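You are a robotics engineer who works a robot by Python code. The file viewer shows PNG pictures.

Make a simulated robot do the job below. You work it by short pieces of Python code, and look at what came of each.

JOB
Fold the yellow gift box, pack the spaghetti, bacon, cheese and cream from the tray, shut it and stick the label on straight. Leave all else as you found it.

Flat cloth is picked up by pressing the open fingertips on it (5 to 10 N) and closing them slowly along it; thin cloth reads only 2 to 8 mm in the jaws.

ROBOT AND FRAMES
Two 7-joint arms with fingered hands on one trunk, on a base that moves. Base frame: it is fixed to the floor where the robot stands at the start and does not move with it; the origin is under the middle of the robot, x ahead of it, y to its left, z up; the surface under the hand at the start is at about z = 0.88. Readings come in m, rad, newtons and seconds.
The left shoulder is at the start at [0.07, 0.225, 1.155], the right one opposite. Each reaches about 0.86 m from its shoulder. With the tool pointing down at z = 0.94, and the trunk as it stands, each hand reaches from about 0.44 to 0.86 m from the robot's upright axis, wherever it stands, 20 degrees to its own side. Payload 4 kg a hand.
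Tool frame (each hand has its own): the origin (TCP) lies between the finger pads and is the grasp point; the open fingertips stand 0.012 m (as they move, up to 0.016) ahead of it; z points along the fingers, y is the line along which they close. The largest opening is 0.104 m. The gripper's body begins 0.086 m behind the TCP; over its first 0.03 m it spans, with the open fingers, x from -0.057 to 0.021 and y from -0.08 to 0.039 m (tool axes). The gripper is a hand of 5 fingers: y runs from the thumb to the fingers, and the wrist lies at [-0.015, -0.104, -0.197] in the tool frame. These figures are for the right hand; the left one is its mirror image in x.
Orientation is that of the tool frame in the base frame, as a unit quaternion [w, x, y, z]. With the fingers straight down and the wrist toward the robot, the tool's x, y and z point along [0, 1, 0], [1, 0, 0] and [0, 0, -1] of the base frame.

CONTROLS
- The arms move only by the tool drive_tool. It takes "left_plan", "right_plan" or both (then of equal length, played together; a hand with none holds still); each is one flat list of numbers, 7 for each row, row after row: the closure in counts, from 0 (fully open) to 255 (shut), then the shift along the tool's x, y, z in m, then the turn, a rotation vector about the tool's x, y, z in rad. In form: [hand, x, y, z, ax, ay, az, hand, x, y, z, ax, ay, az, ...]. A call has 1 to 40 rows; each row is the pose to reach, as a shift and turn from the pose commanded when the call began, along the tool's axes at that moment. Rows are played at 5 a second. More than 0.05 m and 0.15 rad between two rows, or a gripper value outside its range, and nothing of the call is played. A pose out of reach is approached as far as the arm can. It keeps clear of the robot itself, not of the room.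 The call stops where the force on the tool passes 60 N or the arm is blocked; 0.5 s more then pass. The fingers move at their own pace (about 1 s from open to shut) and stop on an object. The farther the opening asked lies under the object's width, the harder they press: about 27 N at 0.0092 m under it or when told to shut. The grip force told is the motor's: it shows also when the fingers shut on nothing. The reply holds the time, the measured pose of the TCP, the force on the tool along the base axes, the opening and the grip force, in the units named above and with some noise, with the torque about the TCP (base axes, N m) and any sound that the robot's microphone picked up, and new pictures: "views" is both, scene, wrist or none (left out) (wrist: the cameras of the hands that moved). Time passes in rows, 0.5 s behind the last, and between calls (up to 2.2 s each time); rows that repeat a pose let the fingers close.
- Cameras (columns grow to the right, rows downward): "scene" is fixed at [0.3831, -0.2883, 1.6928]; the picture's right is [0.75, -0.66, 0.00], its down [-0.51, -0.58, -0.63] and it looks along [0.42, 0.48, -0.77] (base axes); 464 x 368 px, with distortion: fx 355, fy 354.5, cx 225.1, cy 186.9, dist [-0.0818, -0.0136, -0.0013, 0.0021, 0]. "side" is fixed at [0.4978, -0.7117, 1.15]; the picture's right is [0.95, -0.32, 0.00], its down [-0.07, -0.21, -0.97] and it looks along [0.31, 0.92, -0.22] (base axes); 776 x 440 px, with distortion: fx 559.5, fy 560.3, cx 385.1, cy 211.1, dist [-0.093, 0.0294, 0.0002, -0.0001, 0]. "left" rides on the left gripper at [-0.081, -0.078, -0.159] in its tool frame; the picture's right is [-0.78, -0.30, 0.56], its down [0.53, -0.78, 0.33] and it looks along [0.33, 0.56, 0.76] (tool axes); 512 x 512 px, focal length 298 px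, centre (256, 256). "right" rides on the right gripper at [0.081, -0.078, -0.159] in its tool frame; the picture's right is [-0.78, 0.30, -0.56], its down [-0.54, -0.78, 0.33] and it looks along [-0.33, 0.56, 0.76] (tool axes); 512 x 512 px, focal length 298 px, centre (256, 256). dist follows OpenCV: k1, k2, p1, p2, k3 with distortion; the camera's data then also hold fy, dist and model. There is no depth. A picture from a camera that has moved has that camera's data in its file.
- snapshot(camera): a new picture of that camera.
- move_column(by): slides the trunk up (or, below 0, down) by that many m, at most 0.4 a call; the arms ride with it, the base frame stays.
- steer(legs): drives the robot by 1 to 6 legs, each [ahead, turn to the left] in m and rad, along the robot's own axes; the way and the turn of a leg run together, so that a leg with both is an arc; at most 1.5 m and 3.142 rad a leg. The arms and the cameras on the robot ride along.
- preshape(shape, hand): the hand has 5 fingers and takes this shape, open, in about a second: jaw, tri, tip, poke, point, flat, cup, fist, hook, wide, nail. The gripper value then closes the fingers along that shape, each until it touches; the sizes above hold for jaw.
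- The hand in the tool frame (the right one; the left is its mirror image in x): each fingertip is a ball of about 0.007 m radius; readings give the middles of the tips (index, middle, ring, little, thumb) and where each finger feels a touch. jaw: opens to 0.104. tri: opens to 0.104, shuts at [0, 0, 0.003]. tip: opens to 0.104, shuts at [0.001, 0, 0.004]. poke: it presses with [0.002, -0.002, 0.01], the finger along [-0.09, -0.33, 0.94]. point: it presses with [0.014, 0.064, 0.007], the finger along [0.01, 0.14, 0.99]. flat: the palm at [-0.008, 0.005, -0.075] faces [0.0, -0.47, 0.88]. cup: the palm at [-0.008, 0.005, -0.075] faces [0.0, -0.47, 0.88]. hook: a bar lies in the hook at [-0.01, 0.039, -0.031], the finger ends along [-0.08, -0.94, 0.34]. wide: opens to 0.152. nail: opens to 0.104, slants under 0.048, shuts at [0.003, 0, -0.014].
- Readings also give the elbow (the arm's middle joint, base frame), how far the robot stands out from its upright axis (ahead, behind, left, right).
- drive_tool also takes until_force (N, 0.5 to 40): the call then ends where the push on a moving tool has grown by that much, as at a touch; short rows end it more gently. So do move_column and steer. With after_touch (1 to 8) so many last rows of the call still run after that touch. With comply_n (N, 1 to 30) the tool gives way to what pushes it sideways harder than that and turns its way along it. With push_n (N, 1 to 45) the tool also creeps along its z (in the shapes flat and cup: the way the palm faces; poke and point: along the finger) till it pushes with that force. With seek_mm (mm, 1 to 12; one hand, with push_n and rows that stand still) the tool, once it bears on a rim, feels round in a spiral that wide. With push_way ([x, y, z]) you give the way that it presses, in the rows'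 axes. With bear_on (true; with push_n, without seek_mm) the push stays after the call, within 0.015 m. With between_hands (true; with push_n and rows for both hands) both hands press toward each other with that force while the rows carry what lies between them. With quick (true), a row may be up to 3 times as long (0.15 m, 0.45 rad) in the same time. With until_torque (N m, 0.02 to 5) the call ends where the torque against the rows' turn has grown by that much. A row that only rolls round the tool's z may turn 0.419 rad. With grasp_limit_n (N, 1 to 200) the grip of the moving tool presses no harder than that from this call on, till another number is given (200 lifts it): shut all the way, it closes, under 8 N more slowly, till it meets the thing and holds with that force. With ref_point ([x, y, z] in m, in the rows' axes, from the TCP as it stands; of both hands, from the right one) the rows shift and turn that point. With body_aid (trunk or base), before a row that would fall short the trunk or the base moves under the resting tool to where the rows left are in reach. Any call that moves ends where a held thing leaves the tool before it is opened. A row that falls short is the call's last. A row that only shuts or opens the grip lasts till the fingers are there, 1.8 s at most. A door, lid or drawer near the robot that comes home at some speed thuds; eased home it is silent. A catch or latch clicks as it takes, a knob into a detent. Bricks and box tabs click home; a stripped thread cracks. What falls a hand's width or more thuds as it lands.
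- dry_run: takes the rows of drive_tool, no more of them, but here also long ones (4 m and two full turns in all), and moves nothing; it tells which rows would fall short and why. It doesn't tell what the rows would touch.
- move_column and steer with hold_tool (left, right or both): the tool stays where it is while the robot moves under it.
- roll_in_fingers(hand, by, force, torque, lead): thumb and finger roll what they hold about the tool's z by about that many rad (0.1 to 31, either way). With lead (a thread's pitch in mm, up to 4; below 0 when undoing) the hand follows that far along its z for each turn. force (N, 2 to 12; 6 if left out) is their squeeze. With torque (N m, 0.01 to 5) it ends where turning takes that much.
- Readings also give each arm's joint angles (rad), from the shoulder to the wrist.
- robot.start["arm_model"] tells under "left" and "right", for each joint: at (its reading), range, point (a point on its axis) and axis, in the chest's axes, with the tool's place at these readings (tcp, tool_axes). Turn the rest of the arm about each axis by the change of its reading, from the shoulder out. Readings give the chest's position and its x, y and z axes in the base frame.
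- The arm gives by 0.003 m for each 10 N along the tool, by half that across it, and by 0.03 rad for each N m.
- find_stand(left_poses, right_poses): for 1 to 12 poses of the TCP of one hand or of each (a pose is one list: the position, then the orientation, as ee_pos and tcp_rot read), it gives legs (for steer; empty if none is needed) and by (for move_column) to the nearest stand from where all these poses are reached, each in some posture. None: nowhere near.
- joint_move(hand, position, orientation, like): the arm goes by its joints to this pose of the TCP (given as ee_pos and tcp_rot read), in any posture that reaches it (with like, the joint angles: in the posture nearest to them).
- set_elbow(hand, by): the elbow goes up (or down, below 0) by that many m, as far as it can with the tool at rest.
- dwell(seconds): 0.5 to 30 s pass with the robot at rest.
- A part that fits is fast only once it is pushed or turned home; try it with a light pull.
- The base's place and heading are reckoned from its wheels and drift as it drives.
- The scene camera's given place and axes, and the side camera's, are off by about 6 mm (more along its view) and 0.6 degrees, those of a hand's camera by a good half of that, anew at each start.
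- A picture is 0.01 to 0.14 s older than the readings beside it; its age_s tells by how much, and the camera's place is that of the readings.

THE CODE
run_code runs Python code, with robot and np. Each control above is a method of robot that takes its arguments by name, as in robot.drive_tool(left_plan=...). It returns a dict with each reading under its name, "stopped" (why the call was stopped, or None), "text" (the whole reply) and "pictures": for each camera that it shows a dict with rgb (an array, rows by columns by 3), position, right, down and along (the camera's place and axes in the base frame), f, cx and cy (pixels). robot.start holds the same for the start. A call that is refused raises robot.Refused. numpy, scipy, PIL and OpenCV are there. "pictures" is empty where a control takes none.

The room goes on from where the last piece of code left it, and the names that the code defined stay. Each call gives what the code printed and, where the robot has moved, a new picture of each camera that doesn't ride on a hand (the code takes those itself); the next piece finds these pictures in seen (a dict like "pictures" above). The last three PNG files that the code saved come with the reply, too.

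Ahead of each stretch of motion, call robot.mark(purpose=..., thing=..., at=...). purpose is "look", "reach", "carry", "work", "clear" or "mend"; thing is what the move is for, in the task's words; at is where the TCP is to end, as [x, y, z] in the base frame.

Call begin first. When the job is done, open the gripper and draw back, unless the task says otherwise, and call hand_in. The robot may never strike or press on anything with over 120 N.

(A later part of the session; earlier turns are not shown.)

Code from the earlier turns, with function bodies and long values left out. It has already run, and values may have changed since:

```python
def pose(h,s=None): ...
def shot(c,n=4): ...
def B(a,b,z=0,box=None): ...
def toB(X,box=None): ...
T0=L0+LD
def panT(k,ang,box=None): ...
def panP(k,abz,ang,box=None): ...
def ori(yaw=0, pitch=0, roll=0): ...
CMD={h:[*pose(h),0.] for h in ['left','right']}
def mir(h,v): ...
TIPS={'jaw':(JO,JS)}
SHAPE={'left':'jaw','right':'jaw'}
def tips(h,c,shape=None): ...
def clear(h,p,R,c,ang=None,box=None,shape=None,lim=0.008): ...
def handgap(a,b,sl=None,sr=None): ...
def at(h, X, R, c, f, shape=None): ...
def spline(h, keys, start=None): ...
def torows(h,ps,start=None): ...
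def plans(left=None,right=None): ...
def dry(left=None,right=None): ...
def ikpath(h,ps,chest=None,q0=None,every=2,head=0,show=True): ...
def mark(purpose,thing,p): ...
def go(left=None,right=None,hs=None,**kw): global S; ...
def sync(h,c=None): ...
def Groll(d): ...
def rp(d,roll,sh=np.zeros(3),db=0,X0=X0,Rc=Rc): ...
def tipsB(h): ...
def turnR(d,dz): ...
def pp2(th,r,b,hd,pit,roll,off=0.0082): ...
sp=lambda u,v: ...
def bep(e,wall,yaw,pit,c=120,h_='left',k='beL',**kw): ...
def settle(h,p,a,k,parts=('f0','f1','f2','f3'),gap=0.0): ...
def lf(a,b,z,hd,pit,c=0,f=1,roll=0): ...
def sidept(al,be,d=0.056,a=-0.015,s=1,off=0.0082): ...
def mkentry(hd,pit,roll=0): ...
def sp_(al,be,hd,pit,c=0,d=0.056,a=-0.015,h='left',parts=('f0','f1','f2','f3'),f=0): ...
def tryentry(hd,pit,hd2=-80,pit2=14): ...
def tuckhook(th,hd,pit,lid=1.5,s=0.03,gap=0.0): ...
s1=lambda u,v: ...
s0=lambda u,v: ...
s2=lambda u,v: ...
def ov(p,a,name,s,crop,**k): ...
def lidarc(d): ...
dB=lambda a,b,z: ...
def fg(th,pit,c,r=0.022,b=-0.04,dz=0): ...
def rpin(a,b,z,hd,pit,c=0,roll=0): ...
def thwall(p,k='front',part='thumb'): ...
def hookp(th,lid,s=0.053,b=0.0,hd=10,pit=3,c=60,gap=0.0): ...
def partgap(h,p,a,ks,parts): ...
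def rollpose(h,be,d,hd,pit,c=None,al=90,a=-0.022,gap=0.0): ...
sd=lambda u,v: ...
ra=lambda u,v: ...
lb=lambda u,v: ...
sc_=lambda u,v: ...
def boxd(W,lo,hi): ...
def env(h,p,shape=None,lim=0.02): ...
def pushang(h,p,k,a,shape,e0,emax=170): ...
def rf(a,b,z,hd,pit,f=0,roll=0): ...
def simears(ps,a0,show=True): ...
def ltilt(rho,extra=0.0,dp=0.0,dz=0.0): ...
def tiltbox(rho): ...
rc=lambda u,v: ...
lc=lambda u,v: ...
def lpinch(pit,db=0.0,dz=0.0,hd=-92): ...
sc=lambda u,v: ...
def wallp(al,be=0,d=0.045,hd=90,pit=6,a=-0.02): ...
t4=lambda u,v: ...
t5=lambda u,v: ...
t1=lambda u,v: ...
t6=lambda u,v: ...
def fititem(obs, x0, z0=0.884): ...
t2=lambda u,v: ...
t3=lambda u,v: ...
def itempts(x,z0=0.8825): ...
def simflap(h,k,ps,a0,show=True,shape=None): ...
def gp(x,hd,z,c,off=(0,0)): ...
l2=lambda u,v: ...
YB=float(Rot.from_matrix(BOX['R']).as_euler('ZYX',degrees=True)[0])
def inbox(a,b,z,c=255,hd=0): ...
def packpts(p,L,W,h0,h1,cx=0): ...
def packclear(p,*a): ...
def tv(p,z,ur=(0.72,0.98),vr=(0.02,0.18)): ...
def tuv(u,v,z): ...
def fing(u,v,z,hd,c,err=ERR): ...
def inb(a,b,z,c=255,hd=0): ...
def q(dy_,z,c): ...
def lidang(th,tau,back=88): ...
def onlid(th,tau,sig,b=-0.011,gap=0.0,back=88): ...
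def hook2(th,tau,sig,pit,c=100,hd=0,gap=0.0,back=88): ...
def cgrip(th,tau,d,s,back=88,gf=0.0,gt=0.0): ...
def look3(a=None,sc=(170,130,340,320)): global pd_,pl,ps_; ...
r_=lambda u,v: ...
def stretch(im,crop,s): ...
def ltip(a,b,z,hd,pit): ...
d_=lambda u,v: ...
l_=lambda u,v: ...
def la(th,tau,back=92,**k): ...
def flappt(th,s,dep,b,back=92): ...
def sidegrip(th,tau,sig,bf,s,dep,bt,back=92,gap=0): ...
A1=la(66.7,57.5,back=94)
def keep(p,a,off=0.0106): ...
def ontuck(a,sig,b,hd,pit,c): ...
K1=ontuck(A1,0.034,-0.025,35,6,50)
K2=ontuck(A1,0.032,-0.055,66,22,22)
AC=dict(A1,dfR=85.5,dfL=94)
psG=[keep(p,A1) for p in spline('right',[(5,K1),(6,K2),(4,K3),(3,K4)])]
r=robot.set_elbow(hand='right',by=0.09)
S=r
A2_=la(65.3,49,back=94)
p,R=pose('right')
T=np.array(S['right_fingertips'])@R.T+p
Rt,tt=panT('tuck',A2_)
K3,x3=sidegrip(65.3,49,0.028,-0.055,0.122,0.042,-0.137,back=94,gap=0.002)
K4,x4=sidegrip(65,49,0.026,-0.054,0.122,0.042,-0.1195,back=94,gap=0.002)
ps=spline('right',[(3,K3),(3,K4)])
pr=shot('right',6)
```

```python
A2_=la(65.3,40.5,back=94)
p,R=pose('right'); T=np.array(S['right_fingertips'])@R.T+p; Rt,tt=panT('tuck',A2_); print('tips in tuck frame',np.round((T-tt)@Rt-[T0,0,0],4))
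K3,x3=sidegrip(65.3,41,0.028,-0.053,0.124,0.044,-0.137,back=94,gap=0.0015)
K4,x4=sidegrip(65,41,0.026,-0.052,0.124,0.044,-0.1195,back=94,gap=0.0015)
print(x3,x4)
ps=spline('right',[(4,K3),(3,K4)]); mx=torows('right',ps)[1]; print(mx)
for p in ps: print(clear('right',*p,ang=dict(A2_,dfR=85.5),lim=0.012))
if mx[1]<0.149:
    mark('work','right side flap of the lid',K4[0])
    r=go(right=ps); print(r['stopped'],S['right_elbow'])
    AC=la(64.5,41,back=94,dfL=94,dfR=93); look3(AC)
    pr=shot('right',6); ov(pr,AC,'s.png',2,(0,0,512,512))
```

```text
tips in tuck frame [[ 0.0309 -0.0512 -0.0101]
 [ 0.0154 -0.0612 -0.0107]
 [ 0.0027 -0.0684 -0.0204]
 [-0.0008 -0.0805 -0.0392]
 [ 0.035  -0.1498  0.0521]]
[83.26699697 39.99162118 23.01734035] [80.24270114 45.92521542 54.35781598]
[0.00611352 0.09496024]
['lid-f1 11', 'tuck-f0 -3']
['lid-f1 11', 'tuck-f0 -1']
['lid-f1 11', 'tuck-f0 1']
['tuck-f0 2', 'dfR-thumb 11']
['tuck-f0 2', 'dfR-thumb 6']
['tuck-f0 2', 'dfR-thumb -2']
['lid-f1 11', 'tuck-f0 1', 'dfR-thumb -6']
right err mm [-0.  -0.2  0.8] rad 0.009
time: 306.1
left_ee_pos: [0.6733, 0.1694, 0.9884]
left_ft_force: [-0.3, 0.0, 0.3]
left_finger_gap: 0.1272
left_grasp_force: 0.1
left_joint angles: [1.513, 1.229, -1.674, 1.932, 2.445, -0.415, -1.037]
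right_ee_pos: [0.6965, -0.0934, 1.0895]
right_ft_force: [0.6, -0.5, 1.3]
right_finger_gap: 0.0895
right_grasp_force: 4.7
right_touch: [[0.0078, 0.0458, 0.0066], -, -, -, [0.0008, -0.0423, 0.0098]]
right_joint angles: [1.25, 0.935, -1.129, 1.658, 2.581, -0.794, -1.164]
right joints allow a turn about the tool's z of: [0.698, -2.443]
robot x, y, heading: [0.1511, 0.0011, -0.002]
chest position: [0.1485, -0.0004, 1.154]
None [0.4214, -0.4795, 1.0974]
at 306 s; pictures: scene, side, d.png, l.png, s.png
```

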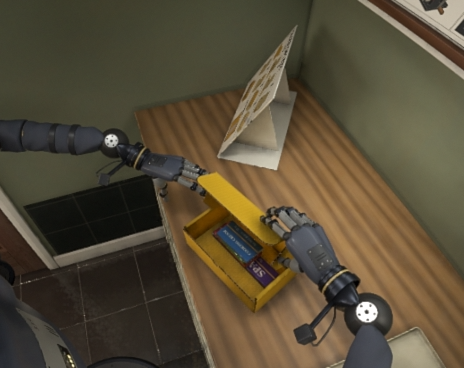

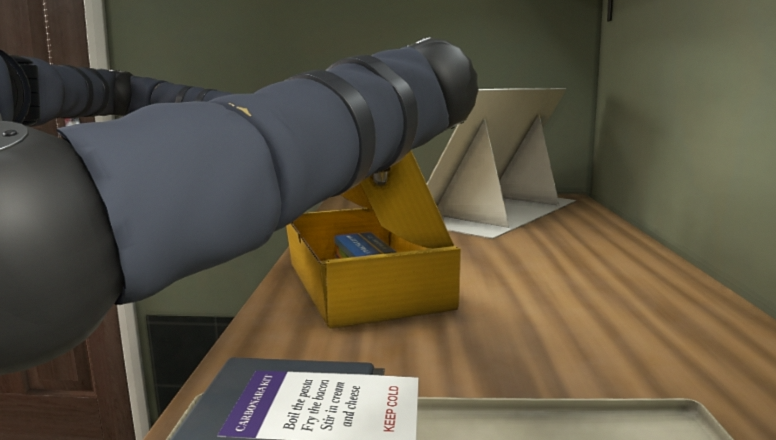

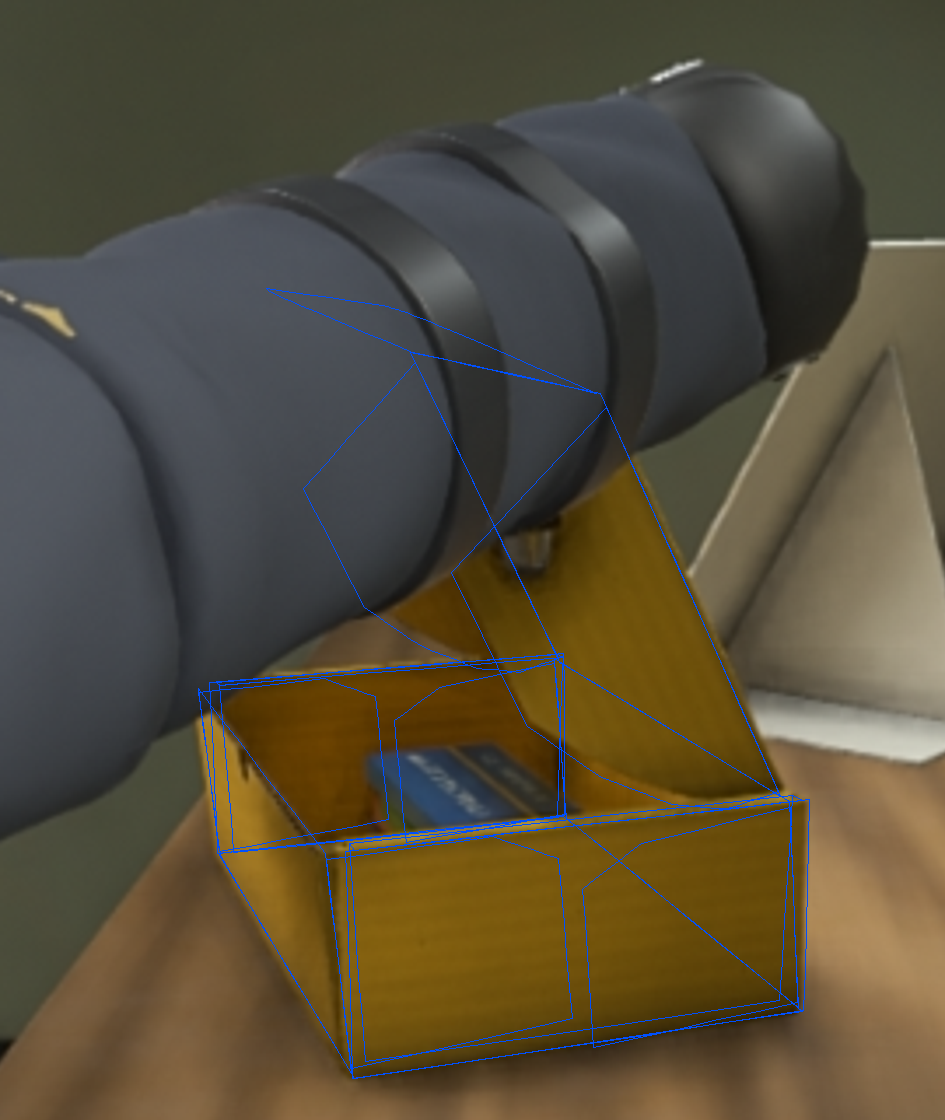

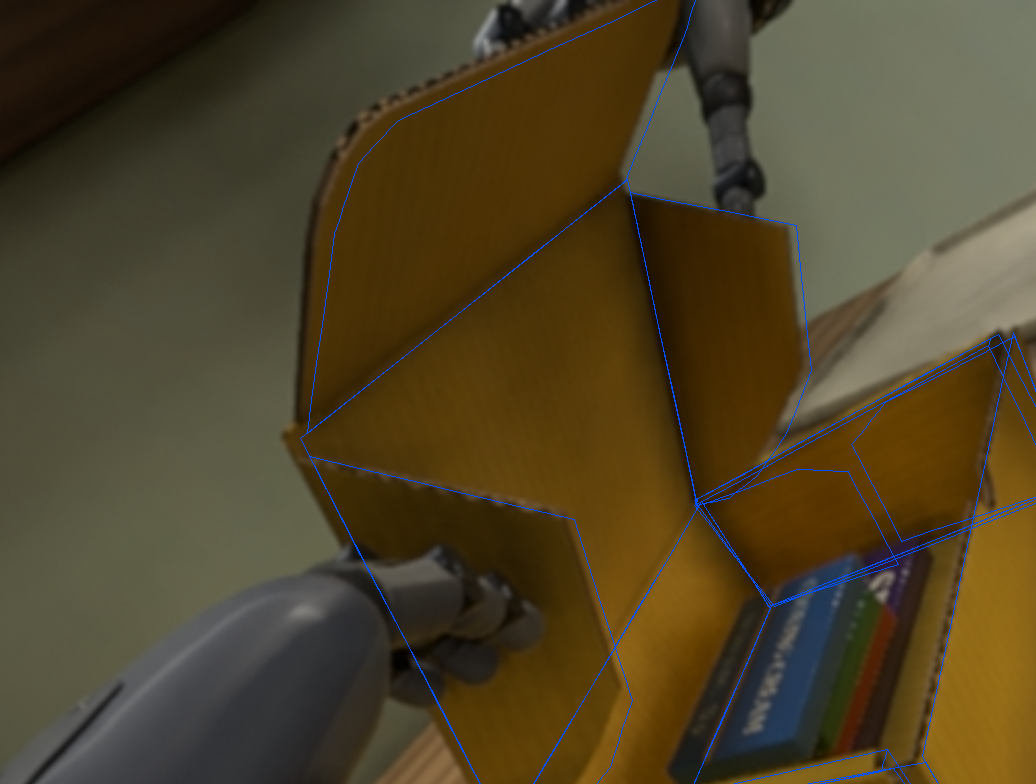

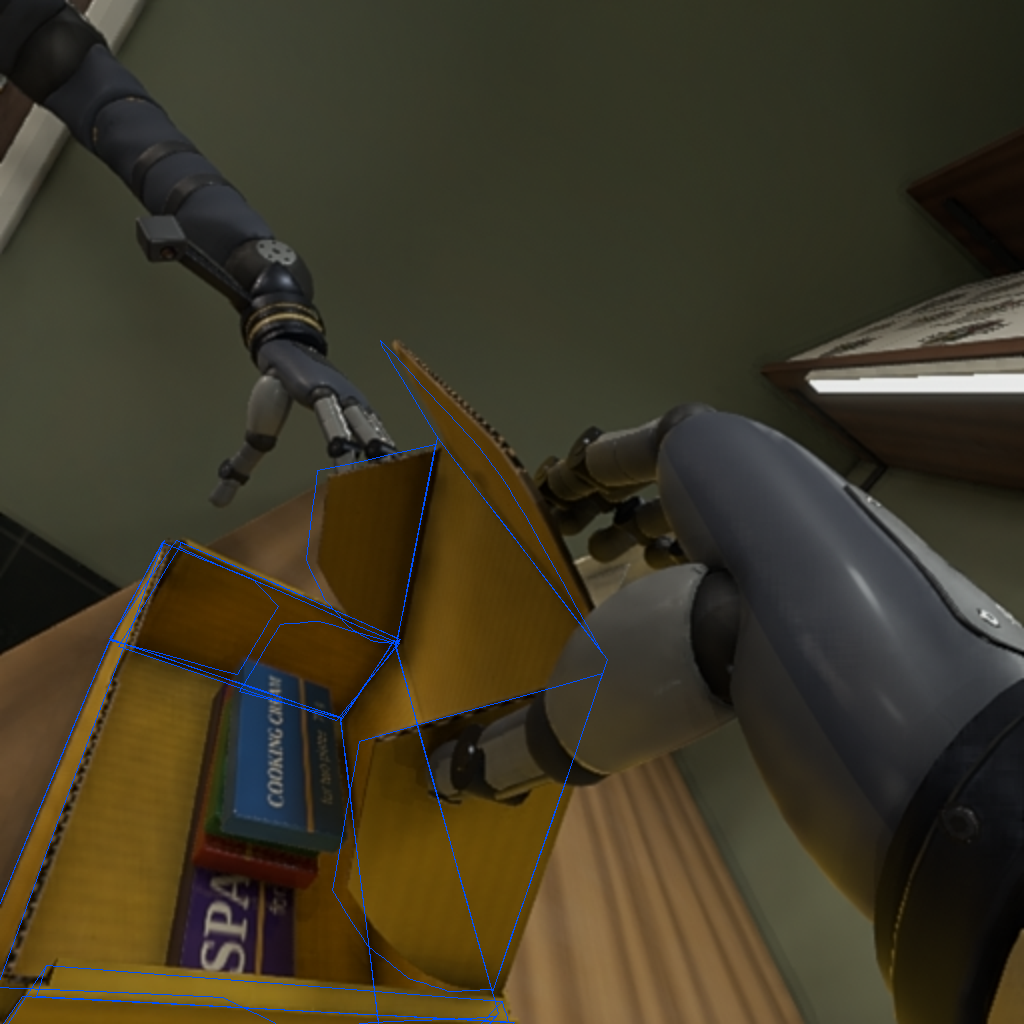

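```python
def lflap(th,s,dep,b,back=93):
    X=toB(flappt(th,s,dep,b,back)); return ltip(X[0],X[1],X[2],-62,32)
kr=[];kl=[]
for n,th,tau,sig,s,dep,sl,dl in ((3,57,41,0.016,0.124,0.040,0.103,0.05),(3,48,40,0.002,0.123,0.036,0.106,0.045),(3,40,39,-0.012,0.120,0.034,0.108,0.04)):
    p,x_=sidegrip(th,tau,sig,-0.052,s,dep,-0.1198,back=93,gap=0.0015); kr.append((n,p)); kl.append((n,lflap(th,sl,dl,0.1205)))
    print(th,np.round(x_),clear('right',*p,ang=la(th,tau,93,dfR=92,dfL=92),lim=0.015),clear('left',*kl[-1][1],ang=la(th,tau,93,dfR=92,dfL=92),lim=0.02),handgap(kl[-1][1],p))
psR=spline('right',kr); psL=spline('left',kl); print(torows('right',psR)[1],torows('left',psL)[1]); print([round(p[2]) for p in psR])
```

```text
57 [83. 44. 62.] ['lid-f1 6', 'tuck-f0 2', 'dfR-thumb -1'] ['dfL-f0 4'] (np.float64(0.18), 'f0', 'f0')
48 [83. 42. 69.] ['lid-f0 2', 'tuck-f0 2', 'dfR-thumb -1'] ['dfL-f0 4'] (np.float64(0.177), 'f0', 'f0')
40 [78. 37. 83.] ['lid-f0 2', 'tuck-f0 8', 'dfR-thumb -1'] ['dfL-f0 4'] (np.float64(0.171), 'f0', 'f0')
[0.00820992 0.05235699] [5.96947568e-03 2.45489673e-17]
[56, 59, 62, 64, 66, 69, 74, 79, 83]
at 306 s; pictures: none, as the robot has not moved
```

```python
print(np.round(np.array(S['right_fingertips']),4)); print(np.round(tips('right',CMD['right'][2]),4))
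cR=CMD['right'][2]
def sidegrip_c(th,tau,sig,s,dep,bt,c,back=93,gap=0.0015):
    from scipy.optimize import brentq
    bf=brentq(lambda b:sidegrip(th,tau,sig,b,s,dep,bt,back,gap)[1][2]-c,-0.08,-0.01,xtol=1e-5); p,x_=sidegrip(th,tau,sig,bf,s,dep,bt,back,gap)
    return (p[0],p[1],c),x_,bf
kr=[]
for n,th,tau,sig,s,dep in ((3,57,41,0.016,0.123,0.043),(3,48,40,0.002,0.121,0.041),(3,40,39,-0.012,0.118,0.040)):
    p,x_,bf=sidegrip_c(th,tau,sig,s,dep,-0.1195,cR); kr.append((n,p)); print(th,np.round(x_),round(bf,4))
psR=spline('right',kr)
mark('work','lid of the yellow gift box',psR[-1][0])
r=go(left=psL,right=psR); print(r['stopped'],S['right_elbow'])
AC=la(40,39,back=93,dfL=93,dfR=93); look3(AC)
pr=shot('right',6); ov(pr,AC,'s.png',2,(0,0,512,512))
```

```text
[[ 0.0052  0.0486  0.0037]
 [-0.011   0.0518  0.0043]
 [-0.028   0.0481  0.0002]
 [-0.0424  0.0483 -0.0155]
 [ 0.0008 -0.0466  0.0042]]
[[ 0.006   0.0479  0.0032]
 [-0.011   0.0479  0.004 ]
 [-0.0278  0.0489  0.    ]
 [-0.0428  0.047  -0.0175]
 [ 0.     -0.0481  0.0022]]
57 [82. 44. 54.] -0.0497
48 [81. 43. 54.] -0.0483
40 [78. 36. 54.] -0.0419
left err mm [-0.2 -0.1  1.2] rad 0.005
right err mm [-2.1 -1.5  1.4] rad 0.008
time: 308.4
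left_ee_pos: [0.6512, 0.1687, 0.9579]
left_ft_force: [0.5, 1.2, 0.7]
left_finger_gap: 0.1281
left_grasp_force: 0.1
left_touch: [[-0.0097, 0.0762, 0.0012], -, -, -, -]
left_joint angles: [1.417, 1.272, -1.656, 1.993, 2.457, -0.363, -1.117]
right_ee_pos: [0.6745, -0.0896, 1.0356]
right_ft_force: [0.3, -0.8, 1.2]
right_finger_gap: 0.0791
right_grasp_force: 0.9
right_touch: [[0.0086, 0.0438, 0.0064], -, -, -, -]
right_joint angles: [1.243, 0.976, -1.199, 1.785, 2.347, -0.719, -0.986]
left joints allow a turn about the tool's z of: [2.793, -0.175]
right joints allow a turn about the tool's z of: [0.349, -2.618]
robot x, y, heading: [0.1511, 0.0011, -0.002]
chest position: [0.1481, -0.0006, 1.1519]
None [0.4102, -0.4893, 1.096]
at 309 s; pictures: scene, side, d.png, l.png, s.png
```

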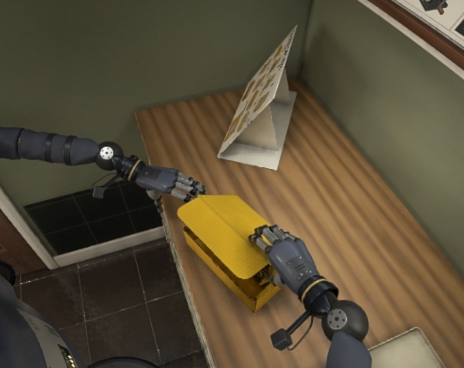

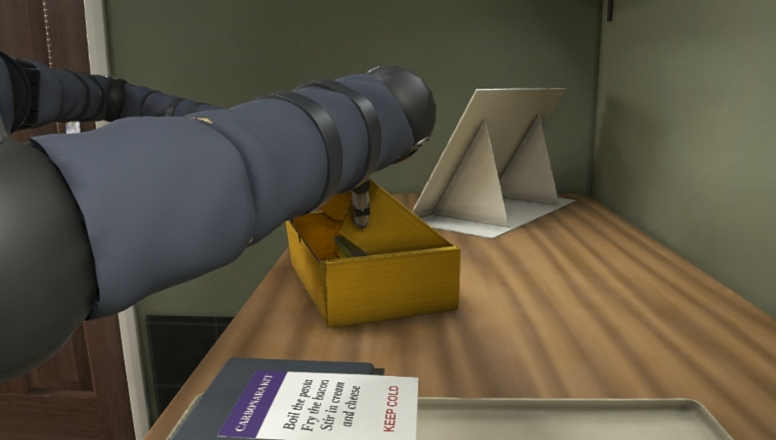

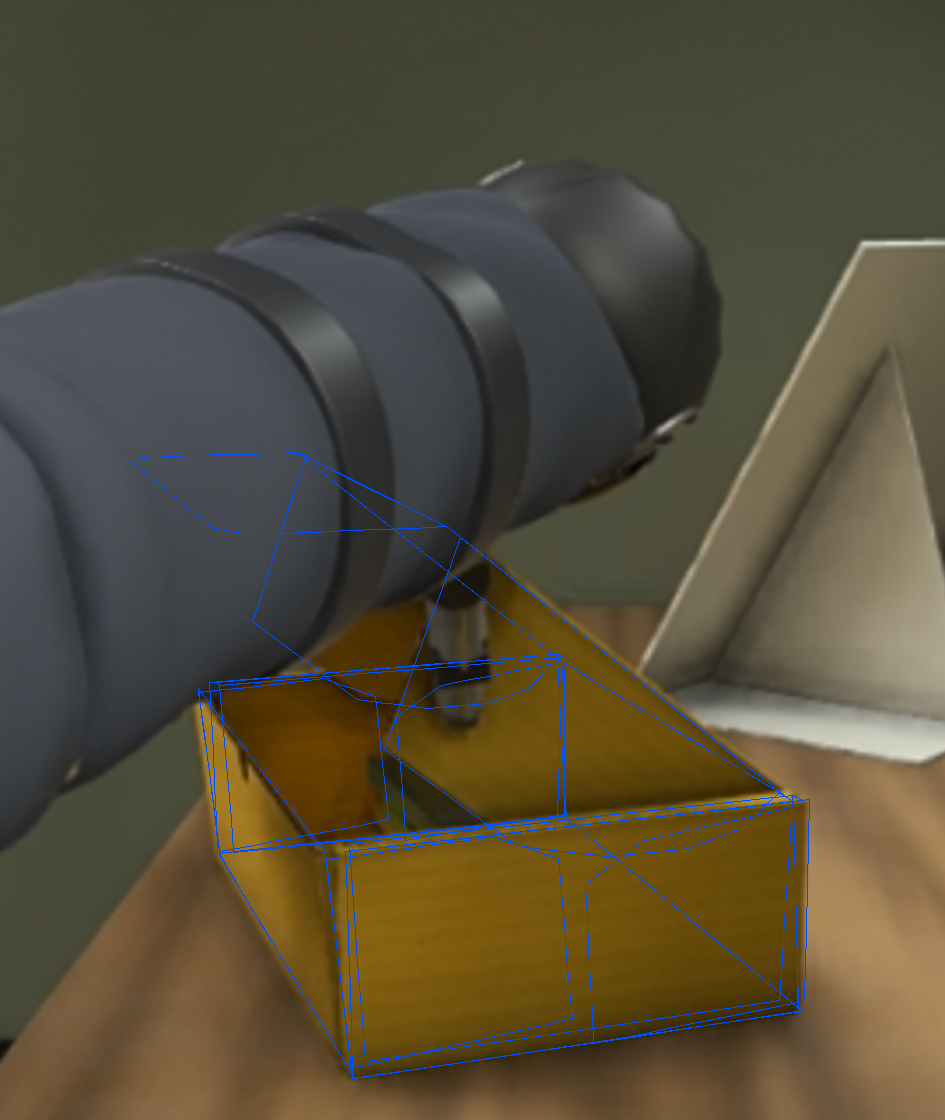

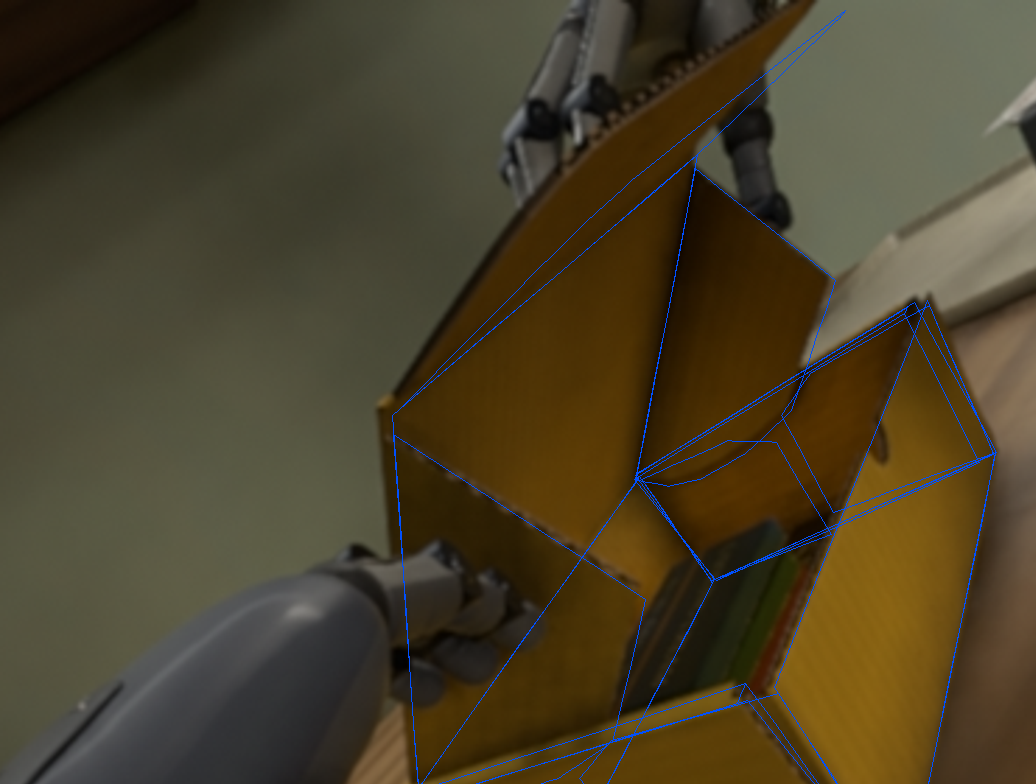

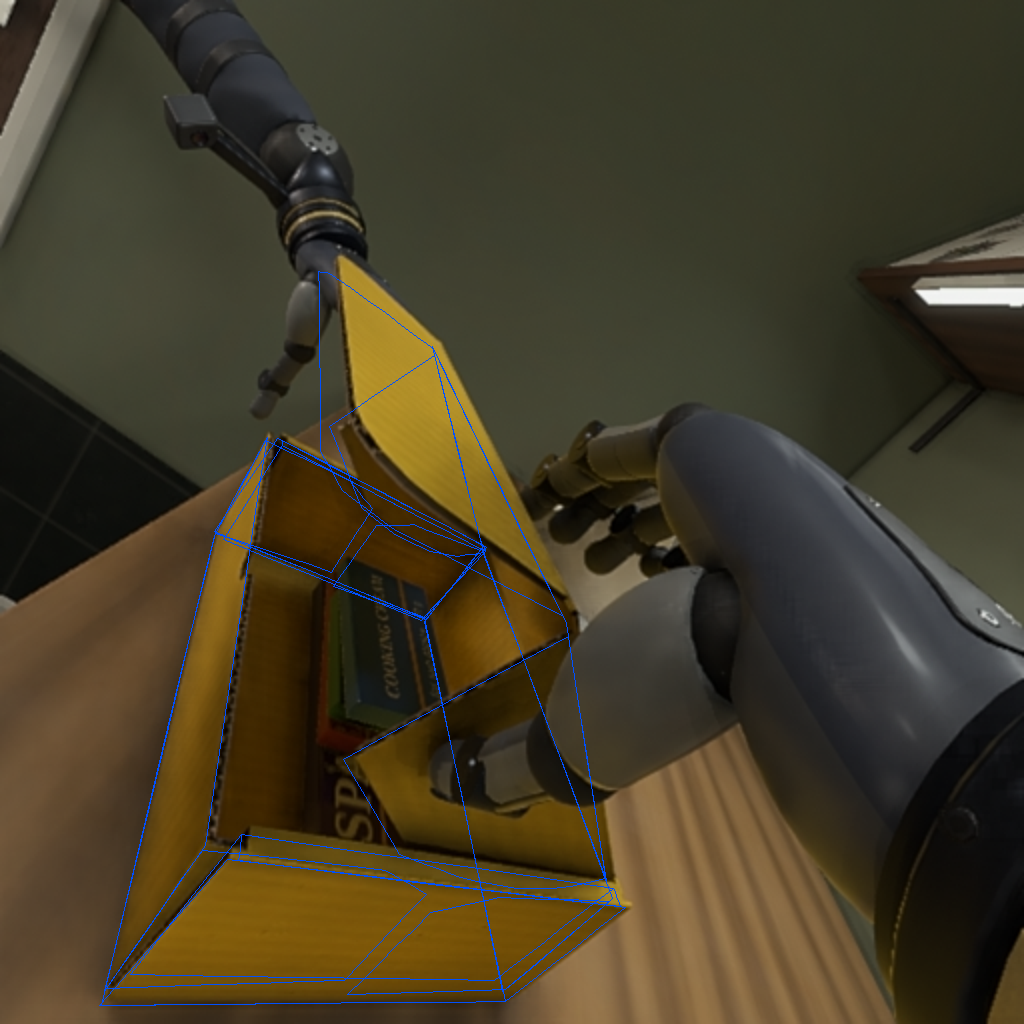

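```python
def tips(h,c,shape=None):
    sh=shape or SHAPE[h]; o,s=TIPS[sh]; t=o+(s-o)*c/255.
    if sh=='wide':
        oj,sj=TIPS['jaw']; cj=(c-79.5)/(255-79.5)*255
        if cj>=0: t=oj+(sj-oj)*cj/255.
        else: t=t.copy(); w=1-c/79.5; t[:,2]=oj[:,2]+(o[:,2]-oj[:,2])*(0.75*w+0.25*w*w)
    return mir(h,t)
print(np.round(tips('left',40),4))
CL=146; tL=tips('left',CL); DL=np.linalg.norm((tL[1]-tL[4])[1:]); print(DL)
from scipy.optimize import brentq
def cgl(th,tau,s,back,b=0.04,gf=0.001,gt=0.001):
    T=toB(onlid(th,tau,s,b,gt,back)); f=lambda d:toB(onlid(th,tau,-d,b,gf,back))
    d=brentq(lambda d:np.linalg.norm((f(d)-T)[[0,2]])-DL,1e-4,0.12); v=f(d)-T
    pit=np.degrees(np.arctan2(v[2],v[0])+np.arctan2((tL[1]-tL[4])[2],(tL[1]-tL[4])[1]))
    return at('left',B(*T),ori(YB,pit),CL,4),pit,d
ANOW=la(40,33,back=93,dfL=88,dfR=93)
PL,pit,d=cgl(38.5,34,0.058,93); print(pit,d,np.round(toB(PL[0]),3))
p0,R0,_=CMD['left']
keys=[(2,(p0+dB(0,0.026,0.012),ori(YB-58,28),50)),(4,(B(-0.072,0.18,0.19),ori(YB-38,10),110)),(3,(B(-0.072,0.10,0.218),ori(YB-16,-3),CL)),(3,(PL[0]+[0,0.003,0.02],ori(YB-1,pit+1),CL)),(2,PL)]
psL=spline('left',keys); pR=(pose('right')[0],pose('right')[1],58)
for i,p in enumerate(psL): print(i,np.round(toB(p[0]),3),clear('left',*p,ang=ANOW,lim=0.014),handgap(p,pR))
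print(torows('left',psL)[1]); ikpath('left',psL,every=4)
```

```text
[[-0.006   0.07   -0.0046]
 [ 0.0104  0.0699 -0.0031]
 [ 0.0276  0.0706 -0.0068]
 [ 0.0448  0.0636 -0.025 ]
 [ 0.0001 -0.0712 -0.0049]]
0.07898814655405374
-11.768440439836727 0.017808081635116827 [-0.063  0.04   0.183]
0 [-0.052  0.189  0.078] ['dfL-f0 12'] (np.float64(0.176), 'f0', 'f0')
1 [-0.053  0.2    0.087] [] (np.float64(0.187), 'f0', 'f0')
2 [-0.056  0.199  0.105] [] (np.float64(0.184), 'f0', 'f0')
3 [-0.062  0.195  0.136] [] (np.float64(0.179), 'f0', 'f0')
4 [-0.069  0.188  0.168] [] (np.float64(0.177), 'f0', 'f0')
5 [-0.072  0.18   0.19 ] [] (np.float64(0.176), 'f0', 'f0')
6 [-0.072  0.16   0.203] [] (np.float64(0.164), 'f0', 'f0')
7 [-0.072  0.129  0.214] [] (np.float64(0.141), 'f0', 'f0')
8 [-0.072  0.1    0.218] [] (np.float64(0.118), 'f0', 'f0')
9 [-0.07   0.076  0.216] [] (np.float64(0.097), 'f0', 'f0')
10 [-0.065  0.054  0.21 ] [] (np.float64(0.078), 'f0', 'f0')
11 [-0.063  0.043  0.203] [] (np.float64(0.068), 'f0', 'f0')
12 [-0.063  0.041  0.192] ['lid-f1 5', 'tuck-thumb 5'] (np.float64(0.065), 'f0', 'f0')
13 [-0.063  0.04   0.183] ['lid-f1 -2', 'tuck-thumb -4'] (np.float64(0.064), 'f0', 'f0')
[0.03331391 0.16054683]
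0 [ 1.    1.28 -1.15  1.99  2.15 -0.49 -0.86] e0 a0 elb [0.32 0.54 1.1 ]
4 [ 1.45  1.24 -1.22  2.18  1.49 -0.91  0.24] e0 a0 elb [0.34 0.53 1.14]
8 [ 1.79  0.7  -1.32  2.03  1.37 -1.56  1.06] e0 a0 elb [0.47 0.42 1.21]
12 [ 1.88  0.45 -1.51  1.82  1.45 -1.61  1.38] e0 a0 elb [0.51 0.35 1.25]
13 [ 1.9   0.45 -1.56  1.83  1.47 -1.56  1.39] e0 a0 elb [0.51 0.35 1.25]
at 309 s; pictures: none, as the robot has not moved
```

```python
keys[1]=(5,keys[1][1]); psL=spline('left',keys); mx=torows('left',psL)[1]; print(mx)
if mx[1]<0.149:
    mark('reach','lid and tuck flap',PL[0])
    r=go(left=psL); print(r['stopped'])
    AC=la(38.5,34,back=93,dfL=88,dfR=93)
    pr=shot('right',6); ov(pr,AC,'r.png',2,(0,0,512,512)); pl=shot('left',6); ov(pl,AC,'l.png',2,(0,0,512,512))
```

```text
[0.03365777 0.16370183]
at 309 s; pictures: none, as the robot has not moved
```

```python
keys[2]=(4,keys[2][1]); psL=spline('left',keys); mx=torows('left',psL)[1]; print(mx)
if mx[1]<0.149:
    mark('reach','lid and tuck flap',PL[0])
    r=go(left=psL); print(r['stopped'])
    AC=la(38.5,34,back=93,dfL=88,dfR=93)
    pr=shot('right',6); ov(pr,AC,'r.png',2,(0,0,512,512)); pl=shot('left',6); ov(pl,AC,'l.png',2,(0,0,512,512))
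```

```text
[0.02700465 0.11782939]
left err mm [-2.3 -1.   1.8] rad 0.007
left resynced
time: 312.7
left_ee_pos: [0.6401, 0.0334, 1.0668]
left_ft_force: [1.1, 1.0, 1.6]
left_finger_gap: 0.0663
left_grasp_force: 0.0
left_touch: [-, [0.0114, 0.0392, 0.0117], -, -, [-0.0026, -0.0431, 0.0108]]
left_joint angles: [2.152, 0.414, -1.854, 1.831, 1.641, -1.323, 1.396]
right_ee_pos: [0.6747, -0.0892, 1.0339]
right_ft_force: [0.2, -0.5, -0.8]
right_finger_gap: 0.0832
right_grasp_force: 0.1
right_joint angles: [1.239, 0.976, -1.201, 1.785, 2.346, -0.719, -0.991]
left joints allow a turn about the tool's z of: [2.793, -1.92]
robot x, y, heading: [0.1511, 0.0011, -0.002]
chest position: [0.1494, -0.0007, 1.1535]
stopped in row 16 (right hand): the held thing left the tool; the commanded pose is now the measured one
stopped in row 16 (right hand): the held thing left the tool; the commanded pose is now the measured one
at 313 s; pictures: scene, side, r.png, l.png
```

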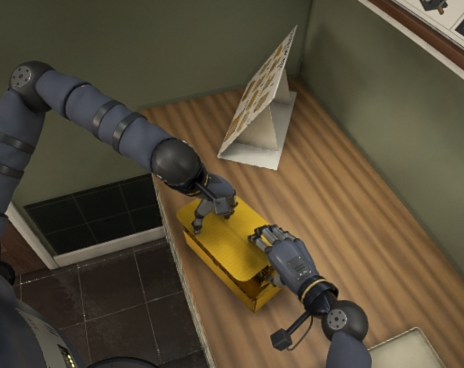

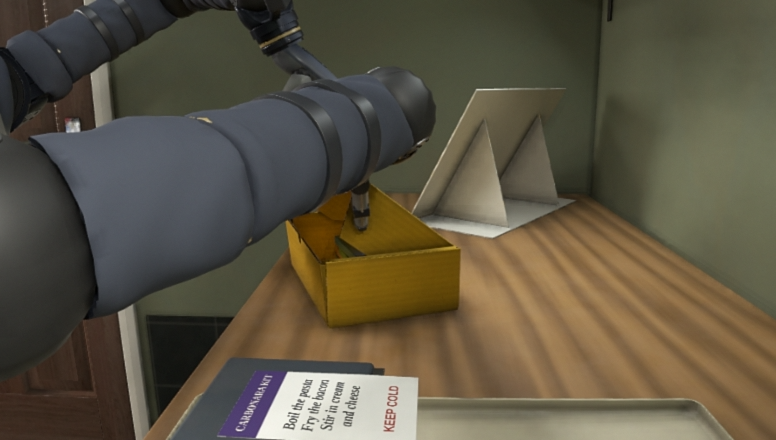

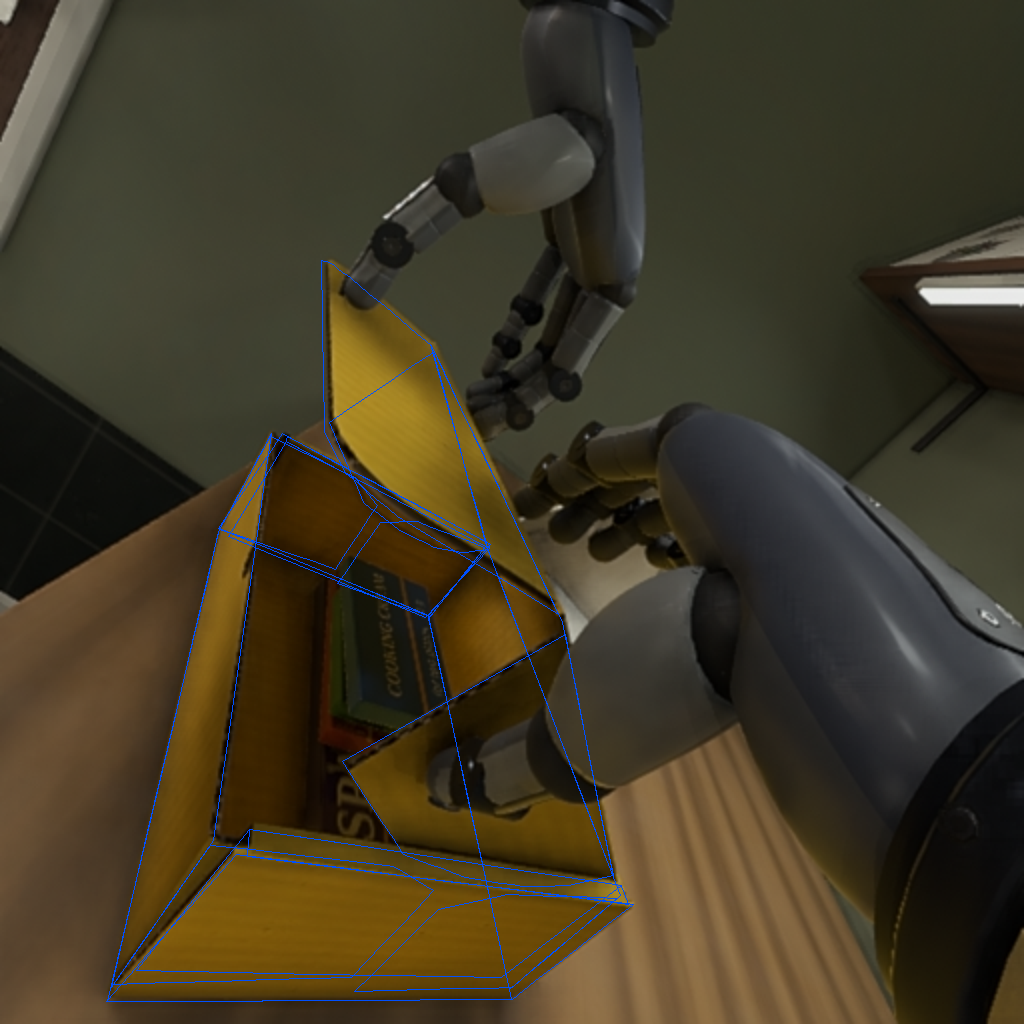

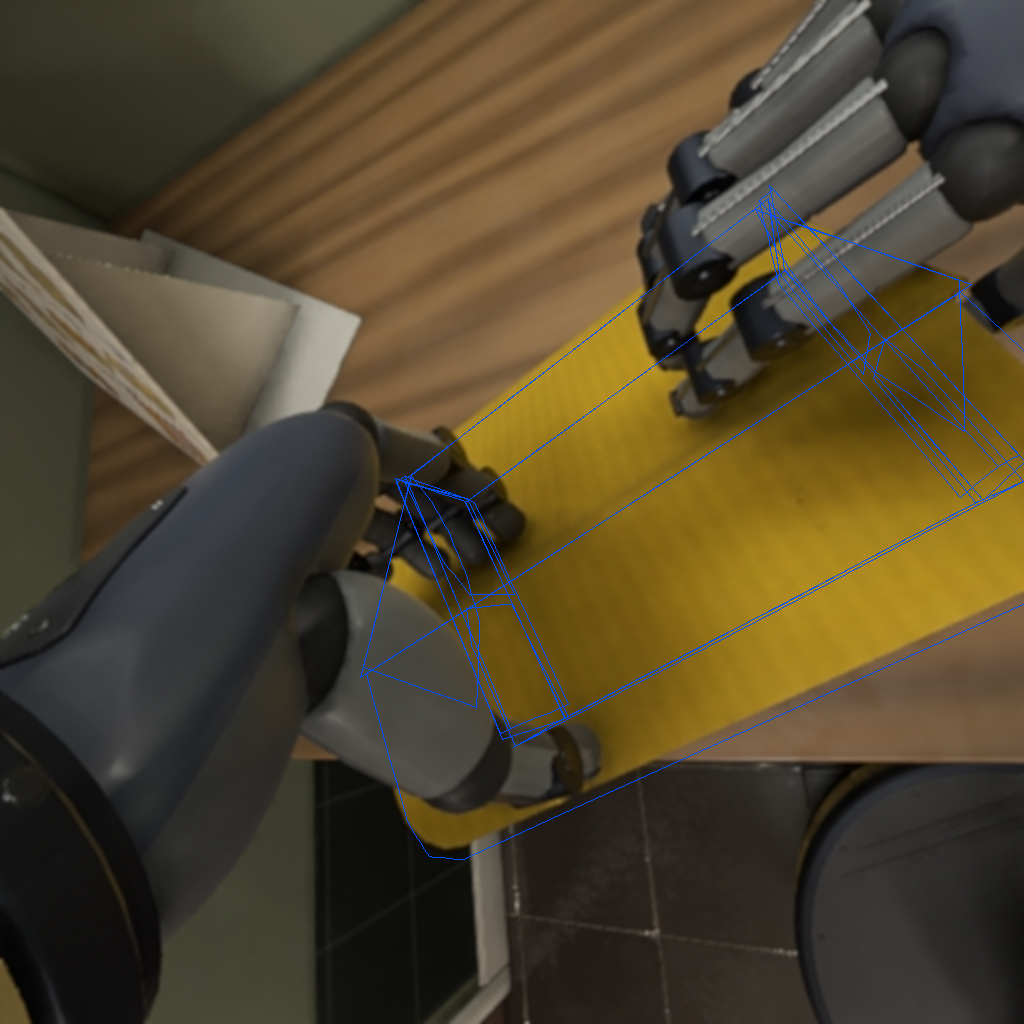

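```python
sync('right'); CMD['left']=list(PL)
cR=CMD['right'][2]
def ri(a,b,z,hd,pit,c=None): return at('right',B(a,b,z),ori(YB+hd,pit),cR if c is None else c,0)
PB=ri(0.0895,0.042,0.061,87,22)
keys=[(2,ri(-0.012,-0.052,0.188,79,33)),(4,ri(0.088,-0.035,0.165,84,25)),(3,ri(0.104,0.02,0.105,87,22)),(3,ri(0.099,0.042,0.063,87,22)),(2,PB)]
psR=spline('right',keys); AC=la(38.5,34,back=93,dfL=88,dfR=88)
for i,p in enumerate(psR): print(i,np.round(toB(p[0]),3),clear('right',*p,ang=AC,lim=0.014),handgap(CMD['left'],p))
print(torows('right',psR)[1]); dry(right=psR)
path=[(36,42,0.056,92),(28,50,0.054,91),(23,62,0.053,91),(26,75,0.052,91),(31,87,0.052,91),(32,101,0.052,91),(27,103,0.05,91)]
for th,tau,s,bk in path:
    p,pit,d=cgl(th,tau,s,bk); a=la(th,tau,bk,dfL=88,dfR=88)
    print(th,tau,'pit %.0f d %.3f'%(pit,d),'tip',np.round(toB(panP('tuck',[0.3875,0,0],a)),3),clear('left',*p,ang=a,lim=0.012),handgap(p,PB))
```

```text
0 [-0.026 -0.09   0.159] ['lid-f0 13', 'dfR-thumb 4'] (np.float64(0.067), 'f0', 'f0')
1 [-0.014 -0.094  0.165] ['dfR-thumb 10'] (np.float64(0.071), 'f0', 'f0')
2 [ 0.007 -0.093  0.163] ['lid-thumb 11', 'dfR-thumb 11'] (np.float64(0.073), 'f0', 'f0')
3 [ 0.039 -0.091  0.16 ] [] (np.float64(0.083), 'f0', 'f0')
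4 [ 0.07  -0.086  0.154] [] (np.float64(0.098), 'f0', 'f0')
5 [ 0.089 -0.08   0.148] [] (np.float64(0.108), 'f0', 'f0')
6 [ 0.098 -0.066  0.133] [] (np.float64(0.108), 'f0', 'f0')
7 [ 0.105 -0.043  0.111] [] (np.float64(0.108), 'f0', 'f0')
8 [ 0.108 -0.026  0.09 ] [] (np.float64(0.111), 'f0', 'palm')
9 [ 0.107 -0.016  0.072] [] (np.float64(0.112), 'f0', 'palm')
10 [ 0.105 -0.007  0.056] ['back-thumb 12', 'lid-thumb 12'] (np.float64(0.114), 'f0', 'palm')
11 [ 0.103 -0.004  0.048] ['back-thumb 8', 'lid-thumb 8'] (np.float64(0.114), 'f0', 'palm')
12 [ 0.098 -0.004  0.047] ['back-thumb 3', 'lid-thumb 3', 'dfR-cam 13'] (np.float64(0.11), 'f0', 'palm')
13 [ 0.093 -0.004  0.046] ['back-thumb -2', 'lid-thumb -1', 'dfR-cam 11'] (np.float64(0.107), 'f0', 'palm')
[0.03248611 0.04514087]
every row is in reach
right fingertips at the last pose, as now bent (base frame): [[0.795, 0.038, 0.942], [0.812, 0.037, 0.942], [0.829, 0.035, 0.946], [0.844, 0.03, 0.96], [0.797, -0.053, 0.907]]
36 42 pit -4 d 0.020 tip [-0.12  -0.     0.162] ['lid-f1 2', 'tuck-thumb 2'] (np.float64(0.106), 'f0', 'palm')
28 50 pit 8 d 0.023 tip [-0.125 -0.     0.124] ['lid-f1 2', 'tuck-thumb 2'] (np.float64(0.109), 'f0', 'palm')
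23 62 pit 19 d 0.026 tip [-0.12  -0.     0.093] ['lid-f1 2', 'tuck-thumb 2'] (np.float64(0.11), 'f0', 'palm')
26 75 pit 22 d 0.032 tip [-0.108  0.     0.091] ['lid-f1 2', 'tuck-thumb 2'] (np.float64(0.103), 'f0', 'palm')
31 87 pit 21 d 0.038 tip [-0.095 -0.     0.098] ['lid-f1 2', 'tuck-thumb 2'] (np.float64(0.094), 'f0', 'palm')
32 101 pit 21 d 0.049 tip [-0.079 -0.     0.093] ['lid-f1 2', 'tuck-thumb 2'] (np.float64(0.084), 'f0', 'palm')
27 103 pit 24 d 0.053 tip [-0.077 -0.     0.078] ['lid-f1 2', 'tuck-thumb 2'] (np.float64(0.084), 'f0', 'f0')
at 313 s; pictures: scene, side
```

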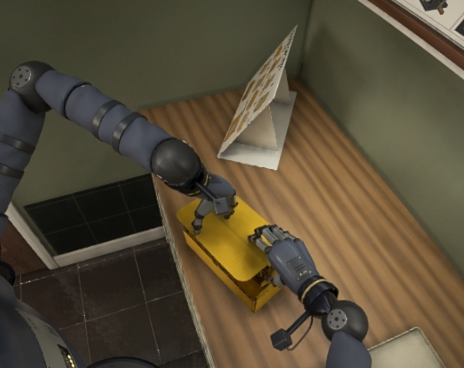

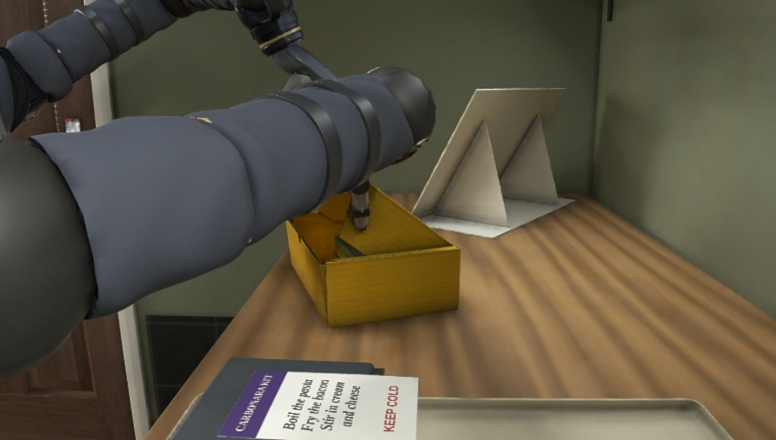

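```python
PB=ri(0.0895,0.042,0.061,91,20)
keys=[(2,ri(-0.012,-0.053,0.188,79,33)),(4,ri(0.088,-0.035,0.167,86,24)),(3,ri(0.104,0.02,0.105,90,20)),(3,ri(0.099,0.042,0.063,91,20)),(2,PB)]
psR=spline('right',keys); cl=[clear('right',*p,ang=AC,lim=0.012) for p in psR]; print(cl[-3:])
r=robot.dry_run(**plans(None,psR)); print(r['text'][:120])
if 'every row is in reach' in r['text']:
    mark('work','back wall of the yellow gift box (brace)',PB[0])
    r=go(right=psR); print(r['stopped'],S['right_elbow'],np.round((pose('left')[0]-CMD['left'][0])*1000,1))
    pr=shot('right',6); ov(pr,AC,'r.png',2,(0,0,512,512)); pd_=shot('side',6); ov(pd_,AC,'d.png',3.5,(230,90,520,340))
```

```text
[[], ['back-f0 8', 'lid-f0 8'], ['back-f0 3', 'lid-f0 3']]
every row is in reach
right fingertips at the last pose, as now bent (base frame): [[0.795, 0.038, 0.942], [0.812, 0.038
right err mm [ 0.5 -1.1 -0.4] rad 0.002
time: 315.8
left_ee_pos: [0.6405, 0.0335, 1.0668]
left_ft_force: [1.1, 0.0, 1.1]
left_finger_gap: 0.0665
left_grasp_force: 0.0
left_touch: [-, [0.0113, 0.0406, 0.0115], -, -, [-0.0024, -0.0431, 0.0104]]
left_joint angles: [2.152, 0.414, -1.855, 1.831, 1.639, -1.321, 1.398]
right_ee_pos: [0.8028, -0.009, 0.9292]
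right_ft_force: [1.5, -0.9, 0.0]
right_finger_gap: 0.0833
right_grasp_force: 0.1
right_touch: [[0.0137, 0.0497, -0.0125], -, -, -, -]
right_joint angles: [1.36, 0.264, -1.316, 0.738, 2.244, -1.206, -1.346]
right joints allow a turn about the tool's z of: [0.873, -0.175]
robot x, y, heading: [0.1511, 0.0011, -0.002]
chest position: [0.1477, 0.0006, 1.1531]
None [0.5377, -0.2914, 1.0932] [-1.9 -0.9  1.8]
at 316 s; pictures: scene, side, r.png, d.png
```

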